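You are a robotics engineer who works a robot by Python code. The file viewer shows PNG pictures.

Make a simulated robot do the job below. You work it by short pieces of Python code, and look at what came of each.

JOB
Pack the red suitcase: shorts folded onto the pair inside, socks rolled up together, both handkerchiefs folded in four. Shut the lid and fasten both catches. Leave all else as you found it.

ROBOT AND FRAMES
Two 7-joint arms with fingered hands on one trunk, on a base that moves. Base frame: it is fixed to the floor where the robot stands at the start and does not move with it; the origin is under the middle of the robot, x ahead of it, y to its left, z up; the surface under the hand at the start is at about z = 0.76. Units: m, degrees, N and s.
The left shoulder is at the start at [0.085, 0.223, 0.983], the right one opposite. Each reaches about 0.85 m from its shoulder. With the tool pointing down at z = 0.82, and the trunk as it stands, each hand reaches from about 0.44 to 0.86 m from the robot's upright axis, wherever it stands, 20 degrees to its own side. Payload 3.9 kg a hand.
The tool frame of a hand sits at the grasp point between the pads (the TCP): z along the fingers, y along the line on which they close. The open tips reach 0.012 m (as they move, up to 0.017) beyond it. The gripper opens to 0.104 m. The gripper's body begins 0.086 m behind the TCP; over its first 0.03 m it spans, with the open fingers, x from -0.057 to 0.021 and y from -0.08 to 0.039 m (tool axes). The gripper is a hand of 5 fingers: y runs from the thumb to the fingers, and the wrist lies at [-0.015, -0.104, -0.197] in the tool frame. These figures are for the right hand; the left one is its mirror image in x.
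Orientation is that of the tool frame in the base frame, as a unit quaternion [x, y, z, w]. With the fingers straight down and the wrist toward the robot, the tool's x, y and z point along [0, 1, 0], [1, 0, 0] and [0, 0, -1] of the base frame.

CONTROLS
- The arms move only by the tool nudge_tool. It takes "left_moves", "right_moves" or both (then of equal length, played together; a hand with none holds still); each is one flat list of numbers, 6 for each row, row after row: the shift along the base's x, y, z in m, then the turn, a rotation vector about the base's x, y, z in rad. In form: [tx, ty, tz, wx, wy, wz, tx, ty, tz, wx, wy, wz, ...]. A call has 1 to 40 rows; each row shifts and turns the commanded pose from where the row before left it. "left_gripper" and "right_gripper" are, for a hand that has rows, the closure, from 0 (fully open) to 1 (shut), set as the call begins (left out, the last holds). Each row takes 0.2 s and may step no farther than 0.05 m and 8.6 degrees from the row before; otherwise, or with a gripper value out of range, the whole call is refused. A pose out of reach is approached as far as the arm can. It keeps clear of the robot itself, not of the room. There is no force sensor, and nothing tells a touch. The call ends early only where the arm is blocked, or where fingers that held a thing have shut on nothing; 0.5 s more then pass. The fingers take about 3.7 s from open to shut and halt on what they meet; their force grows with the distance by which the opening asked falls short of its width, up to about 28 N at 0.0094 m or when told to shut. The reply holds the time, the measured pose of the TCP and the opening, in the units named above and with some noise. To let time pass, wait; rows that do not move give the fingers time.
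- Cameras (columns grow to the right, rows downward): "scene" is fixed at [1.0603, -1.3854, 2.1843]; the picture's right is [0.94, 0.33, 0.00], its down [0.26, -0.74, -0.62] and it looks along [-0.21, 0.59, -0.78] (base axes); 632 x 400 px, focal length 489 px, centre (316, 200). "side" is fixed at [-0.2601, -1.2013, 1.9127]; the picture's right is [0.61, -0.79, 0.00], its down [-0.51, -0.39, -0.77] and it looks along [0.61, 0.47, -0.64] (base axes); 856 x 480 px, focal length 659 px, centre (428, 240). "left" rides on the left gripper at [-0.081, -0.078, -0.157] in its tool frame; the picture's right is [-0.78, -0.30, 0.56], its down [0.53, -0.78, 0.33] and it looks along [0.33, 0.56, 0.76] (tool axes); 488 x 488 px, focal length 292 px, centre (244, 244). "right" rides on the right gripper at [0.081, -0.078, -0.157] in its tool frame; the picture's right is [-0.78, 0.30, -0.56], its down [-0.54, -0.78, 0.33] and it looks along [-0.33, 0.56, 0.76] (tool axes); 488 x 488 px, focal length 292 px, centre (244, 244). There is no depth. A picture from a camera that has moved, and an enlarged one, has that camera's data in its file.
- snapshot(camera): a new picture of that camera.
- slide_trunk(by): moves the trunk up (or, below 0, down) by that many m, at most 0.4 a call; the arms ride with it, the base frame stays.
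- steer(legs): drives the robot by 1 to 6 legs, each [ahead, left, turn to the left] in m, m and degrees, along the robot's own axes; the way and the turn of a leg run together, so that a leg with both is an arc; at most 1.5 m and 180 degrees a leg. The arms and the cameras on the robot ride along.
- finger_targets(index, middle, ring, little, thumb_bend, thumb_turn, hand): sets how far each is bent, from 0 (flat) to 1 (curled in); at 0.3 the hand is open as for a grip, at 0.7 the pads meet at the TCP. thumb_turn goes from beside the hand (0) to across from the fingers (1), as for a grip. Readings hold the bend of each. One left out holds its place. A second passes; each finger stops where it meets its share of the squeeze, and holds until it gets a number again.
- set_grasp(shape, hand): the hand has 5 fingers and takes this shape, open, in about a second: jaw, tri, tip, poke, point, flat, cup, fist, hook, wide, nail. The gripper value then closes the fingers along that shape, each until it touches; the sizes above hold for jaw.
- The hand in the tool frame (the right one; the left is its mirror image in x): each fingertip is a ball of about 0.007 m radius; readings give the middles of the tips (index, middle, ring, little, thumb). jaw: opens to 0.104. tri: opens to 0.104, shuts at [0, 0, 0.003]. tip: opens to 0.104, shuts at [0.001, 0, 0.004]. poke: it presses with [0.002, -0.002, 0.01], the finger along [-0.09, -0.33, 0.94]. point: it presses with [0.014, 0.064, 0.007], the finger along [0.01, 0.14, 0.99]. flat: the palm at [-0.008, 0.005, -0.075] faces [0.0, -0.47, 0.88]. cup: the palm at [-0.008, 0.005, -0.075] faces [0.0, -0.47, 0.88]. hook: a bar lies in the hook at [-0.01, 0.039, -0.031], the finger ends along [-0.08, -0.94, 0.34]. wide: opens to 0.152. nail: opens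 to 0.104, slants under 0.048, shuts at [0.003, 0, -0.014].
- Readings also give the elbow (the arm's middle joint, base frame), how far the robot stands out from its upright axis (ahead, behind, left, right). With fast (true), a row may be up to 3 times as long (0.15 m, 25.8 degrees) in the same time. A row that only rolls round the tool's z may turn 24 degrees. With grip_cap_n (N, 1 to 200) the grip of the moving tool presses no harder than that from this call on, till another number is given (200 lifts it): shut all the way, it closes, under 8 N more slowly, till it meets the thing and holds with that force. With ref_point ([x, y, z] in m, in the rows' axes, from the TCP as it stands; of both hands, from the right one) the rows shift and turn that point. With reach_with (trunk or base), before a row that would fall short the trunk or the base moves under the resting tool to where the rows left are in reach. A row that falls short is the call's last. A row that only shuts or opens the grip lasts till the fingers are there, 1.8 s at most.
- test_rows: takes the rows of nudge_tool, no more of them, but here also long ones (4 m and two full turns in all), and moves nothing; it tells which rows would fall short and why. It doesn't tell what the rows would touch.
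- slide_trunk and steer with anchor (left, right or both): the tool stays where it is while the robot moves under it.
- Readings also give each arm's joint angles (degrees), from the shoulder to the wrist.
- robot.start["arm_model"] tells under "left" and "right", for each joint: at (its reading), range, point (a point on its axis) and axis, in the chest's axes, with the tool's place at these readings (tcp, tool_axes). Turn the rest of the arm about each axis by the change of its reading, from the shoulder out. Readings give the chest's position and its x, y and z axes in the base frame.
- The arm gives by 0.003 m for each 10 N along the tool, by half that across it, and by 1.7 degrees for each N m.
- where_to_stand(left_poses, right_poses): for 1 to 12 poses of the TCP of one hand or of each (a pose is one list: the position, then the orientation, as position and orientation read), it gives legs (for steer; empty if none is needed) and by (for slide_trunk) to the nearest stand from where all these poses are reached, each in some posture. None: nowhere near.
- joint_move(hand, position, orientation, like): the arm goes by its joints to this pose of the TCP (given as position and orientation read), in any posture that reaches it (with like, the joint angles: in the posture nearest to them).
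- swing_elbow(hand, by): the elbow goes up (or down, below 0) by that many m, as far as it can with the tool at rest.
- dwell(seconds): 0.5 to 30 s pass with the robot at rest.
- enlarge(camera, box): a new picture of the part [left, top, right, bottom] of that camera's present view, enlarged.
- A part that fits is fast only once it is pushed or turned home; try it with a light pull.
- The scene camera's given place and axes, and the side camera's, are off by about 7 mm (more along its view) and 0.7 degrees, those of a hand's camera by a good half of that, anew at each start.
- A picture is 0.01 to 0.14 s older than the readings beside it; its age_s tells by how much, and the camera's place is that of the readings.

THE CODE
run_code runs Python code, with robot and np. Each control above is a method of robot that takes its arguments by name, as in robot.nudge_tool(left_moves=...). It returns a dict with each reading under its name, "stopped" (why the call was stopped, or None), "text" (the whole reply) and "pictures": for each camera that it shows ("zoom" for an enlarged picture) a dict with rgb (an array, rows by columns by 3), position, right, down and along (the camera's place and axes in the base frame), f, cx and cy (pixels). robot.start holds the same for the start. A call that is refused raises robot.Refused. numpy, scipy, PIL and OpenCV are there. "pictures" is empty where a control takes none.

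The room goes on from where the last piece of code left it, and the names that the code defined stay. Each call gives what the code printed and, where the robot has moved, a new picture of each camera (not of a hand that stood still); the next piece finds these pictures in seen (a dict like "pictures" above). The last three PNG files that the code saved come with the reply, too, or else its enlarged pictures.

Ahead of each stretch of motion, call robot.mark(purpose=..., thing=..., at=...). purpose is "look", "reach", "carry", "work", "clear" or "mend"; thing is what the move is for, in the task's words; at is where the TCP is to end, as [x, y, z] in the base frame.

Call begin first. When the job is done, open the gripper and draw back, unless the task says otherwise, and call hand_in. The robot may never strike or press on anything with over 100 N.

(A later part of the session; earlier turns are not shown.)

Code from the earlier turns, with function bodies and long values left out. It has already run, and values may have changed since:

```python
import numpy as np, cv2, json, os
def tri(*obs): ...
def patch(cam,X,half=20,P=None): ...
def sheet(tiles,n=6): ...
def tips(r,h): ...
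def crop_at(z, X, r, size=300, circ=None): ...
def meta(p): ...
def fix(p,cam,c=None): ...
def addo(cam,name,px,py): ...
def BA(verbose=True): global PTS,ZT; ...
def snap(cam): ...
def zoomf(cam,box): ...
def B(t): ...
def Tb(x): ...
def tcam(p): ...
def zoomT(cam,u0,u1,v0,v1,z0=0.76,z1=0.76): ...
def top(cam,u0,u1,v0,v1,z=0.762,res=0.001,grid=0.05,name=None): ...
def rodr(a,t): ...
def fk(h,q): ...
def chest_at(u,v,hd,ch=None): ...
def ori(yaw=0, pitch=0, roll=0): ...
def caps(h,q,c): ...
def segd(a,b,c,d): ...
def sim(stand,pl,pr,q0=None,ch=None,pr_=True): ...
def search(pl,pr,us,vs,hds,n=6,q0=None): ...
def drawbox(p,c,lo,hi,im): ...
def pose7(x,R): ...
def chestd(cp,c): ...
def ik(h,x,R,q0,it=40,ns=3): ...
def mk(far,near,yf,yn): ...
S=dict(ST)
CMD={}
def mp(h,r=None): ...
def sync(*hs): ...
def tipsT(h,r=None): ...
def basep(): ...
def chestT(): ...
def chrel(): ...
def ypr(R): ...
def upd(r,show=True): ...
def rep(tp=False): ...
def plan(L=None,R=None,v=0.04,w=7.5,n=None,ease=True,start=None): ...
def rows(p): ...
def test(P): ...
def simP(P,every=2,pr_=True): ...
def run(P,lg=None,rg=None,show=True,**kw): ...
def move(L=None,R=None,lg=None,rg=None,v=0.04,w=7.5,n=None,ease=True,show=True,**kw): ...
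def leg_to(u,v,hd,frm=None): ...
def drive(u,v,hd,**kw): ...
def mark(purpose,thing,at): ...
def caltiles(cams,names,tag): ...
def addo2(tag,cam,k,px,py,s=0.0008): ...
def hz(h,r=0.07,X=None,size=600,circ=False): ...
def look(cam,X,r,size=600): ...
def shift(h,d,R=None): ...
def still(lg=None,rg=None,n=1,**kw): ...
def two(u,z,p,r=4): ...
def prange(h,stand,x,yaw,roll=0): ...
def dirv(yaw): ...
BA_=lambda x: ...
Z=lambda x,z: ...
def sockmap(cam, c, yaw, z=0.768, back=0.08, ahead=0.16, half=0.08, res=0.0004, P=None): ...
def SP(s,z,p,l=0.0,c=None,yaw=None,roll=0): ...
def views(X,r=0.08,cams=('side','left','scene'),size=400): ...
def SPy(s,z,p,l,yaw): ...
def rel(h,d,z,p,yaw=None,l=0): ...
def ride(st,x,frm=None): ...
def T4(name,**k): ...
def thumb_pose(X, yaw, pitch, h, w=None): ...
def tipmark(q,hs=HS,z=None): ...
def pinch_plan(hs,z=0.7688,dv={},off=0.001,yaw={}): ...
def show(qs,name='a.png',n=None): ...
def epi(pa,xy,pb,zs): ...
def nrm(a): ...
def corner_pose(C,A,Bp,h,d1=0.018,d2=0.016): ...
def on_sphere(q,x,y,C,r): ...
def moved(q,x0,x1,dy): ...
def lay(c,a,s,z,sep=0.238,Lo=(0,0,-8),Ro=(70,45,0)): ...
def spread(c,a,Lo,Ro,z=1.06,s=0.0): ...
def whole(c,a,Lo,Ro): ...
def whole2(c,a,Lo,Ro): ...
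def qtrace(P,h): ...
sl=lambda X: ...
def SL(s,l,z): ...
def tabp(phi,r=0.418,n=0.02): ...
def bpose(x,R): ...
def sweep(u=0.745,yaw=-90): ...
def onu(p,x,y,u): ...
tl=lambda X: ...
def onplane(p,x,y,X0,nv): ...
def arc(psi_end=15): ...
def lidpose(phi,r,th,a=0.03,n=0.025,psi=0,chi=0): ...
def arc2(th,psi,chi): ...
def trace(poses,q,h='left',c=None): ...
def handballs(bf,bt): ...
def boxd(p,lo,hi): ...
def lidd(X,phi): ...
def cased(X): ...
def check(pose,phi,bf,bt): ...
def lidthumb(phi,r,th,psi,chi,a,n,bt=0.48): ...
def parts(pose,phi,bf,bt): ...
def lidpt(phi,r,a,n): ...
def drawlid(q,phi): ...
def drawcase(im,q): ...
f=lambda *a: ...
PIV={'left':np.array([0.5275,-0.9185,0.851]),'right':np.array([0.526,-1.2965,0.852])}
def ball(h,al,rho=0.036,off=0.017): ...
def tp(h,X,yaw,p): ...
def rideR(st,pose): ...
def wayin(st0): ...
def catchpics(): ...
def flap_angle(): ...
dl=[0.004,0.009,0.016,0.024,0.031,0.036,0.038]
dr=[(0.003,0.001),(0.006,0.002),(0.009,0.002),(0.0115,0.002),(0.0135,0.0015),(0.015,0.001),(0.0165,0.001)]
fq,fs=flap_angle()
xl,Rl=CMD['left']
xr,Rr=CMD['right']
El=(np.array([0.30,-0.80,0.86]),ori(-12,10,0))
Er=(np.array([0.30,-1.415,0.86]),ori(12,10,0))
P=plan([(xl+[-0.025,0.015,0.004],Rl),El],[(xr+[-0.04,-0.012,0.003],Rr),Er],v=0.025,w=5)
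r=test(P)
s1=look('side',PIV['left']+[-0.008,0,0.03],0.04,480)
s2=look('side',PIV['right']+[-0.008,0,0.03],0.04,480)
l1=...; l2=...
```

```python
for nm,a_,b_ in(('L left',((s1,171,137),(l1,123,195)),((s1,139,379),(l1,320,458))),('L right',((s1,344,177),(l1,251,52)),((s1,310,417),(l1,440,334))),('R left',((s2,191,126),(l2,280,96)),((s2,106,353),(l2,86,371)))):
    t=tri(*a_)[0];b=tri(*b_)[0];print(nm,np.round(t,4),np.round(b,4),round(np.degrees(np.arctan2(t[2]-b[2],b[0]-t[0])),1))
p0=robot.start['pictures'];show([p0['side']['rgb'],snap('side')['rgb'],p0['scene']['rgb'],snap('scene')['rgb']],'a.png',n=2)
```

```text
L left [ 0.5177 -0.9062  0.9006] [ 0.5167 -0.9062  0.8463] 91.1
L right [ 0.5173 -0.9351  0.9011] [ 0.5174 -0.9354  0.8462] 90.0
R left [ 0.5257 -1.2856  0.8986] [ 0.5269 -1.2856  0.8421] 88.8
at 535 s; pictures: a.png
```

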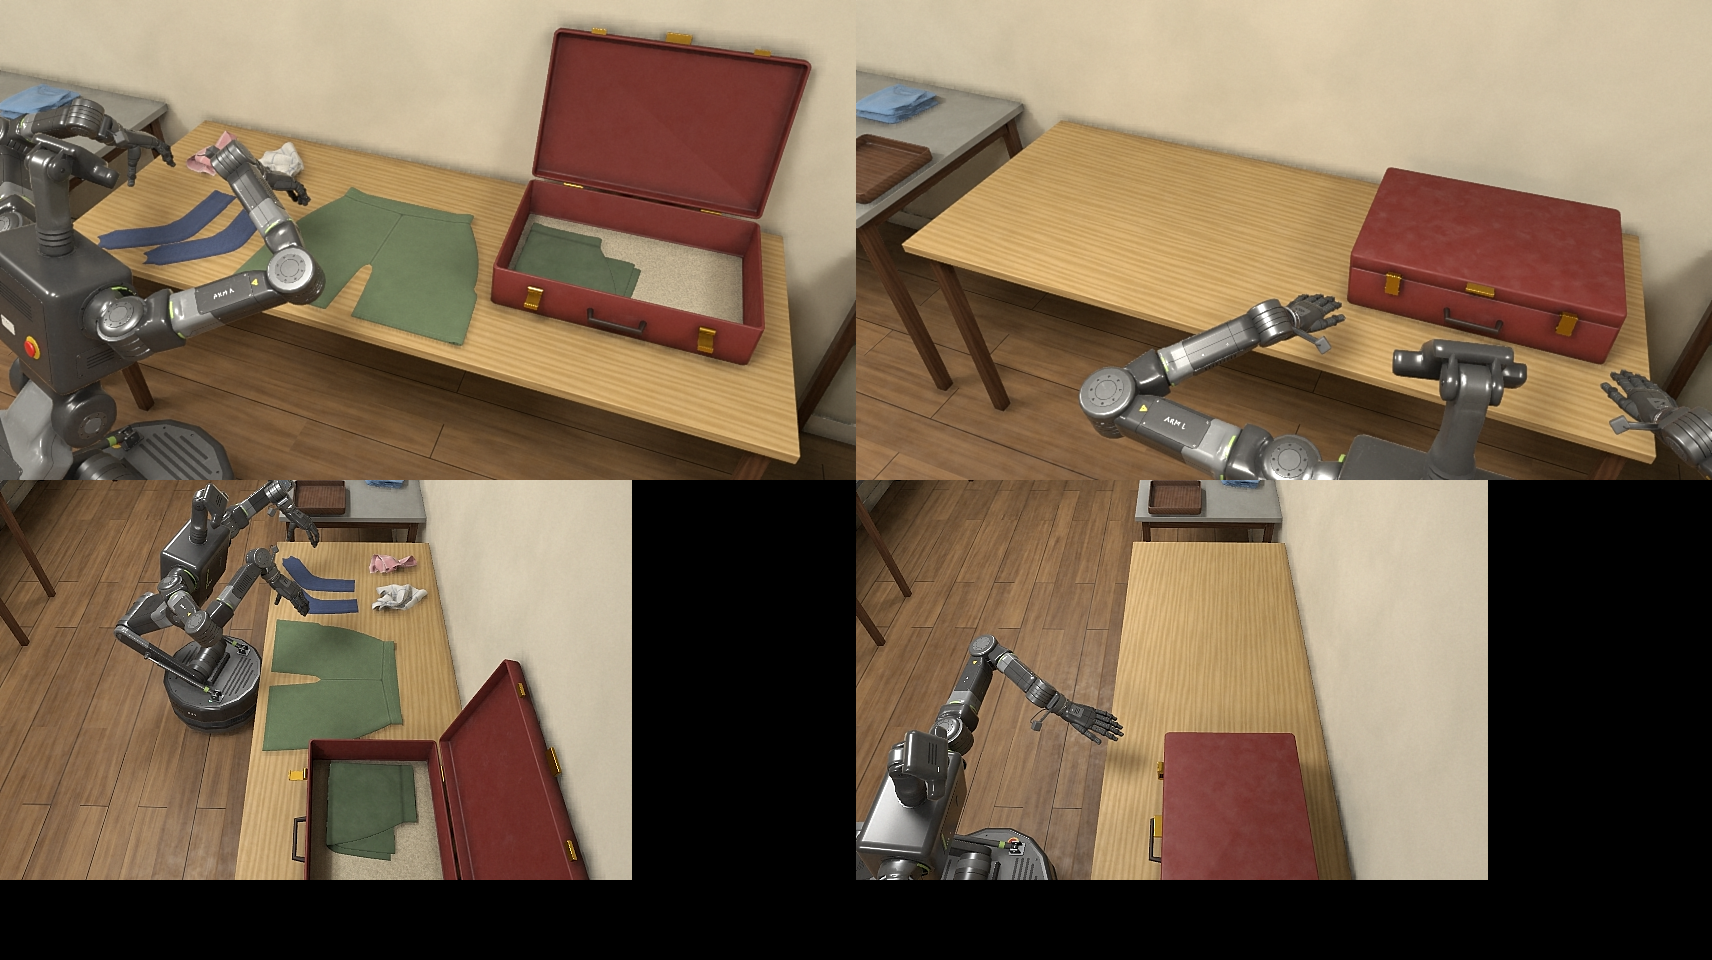

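Request:
hand_in()

```text
Handed in.
```

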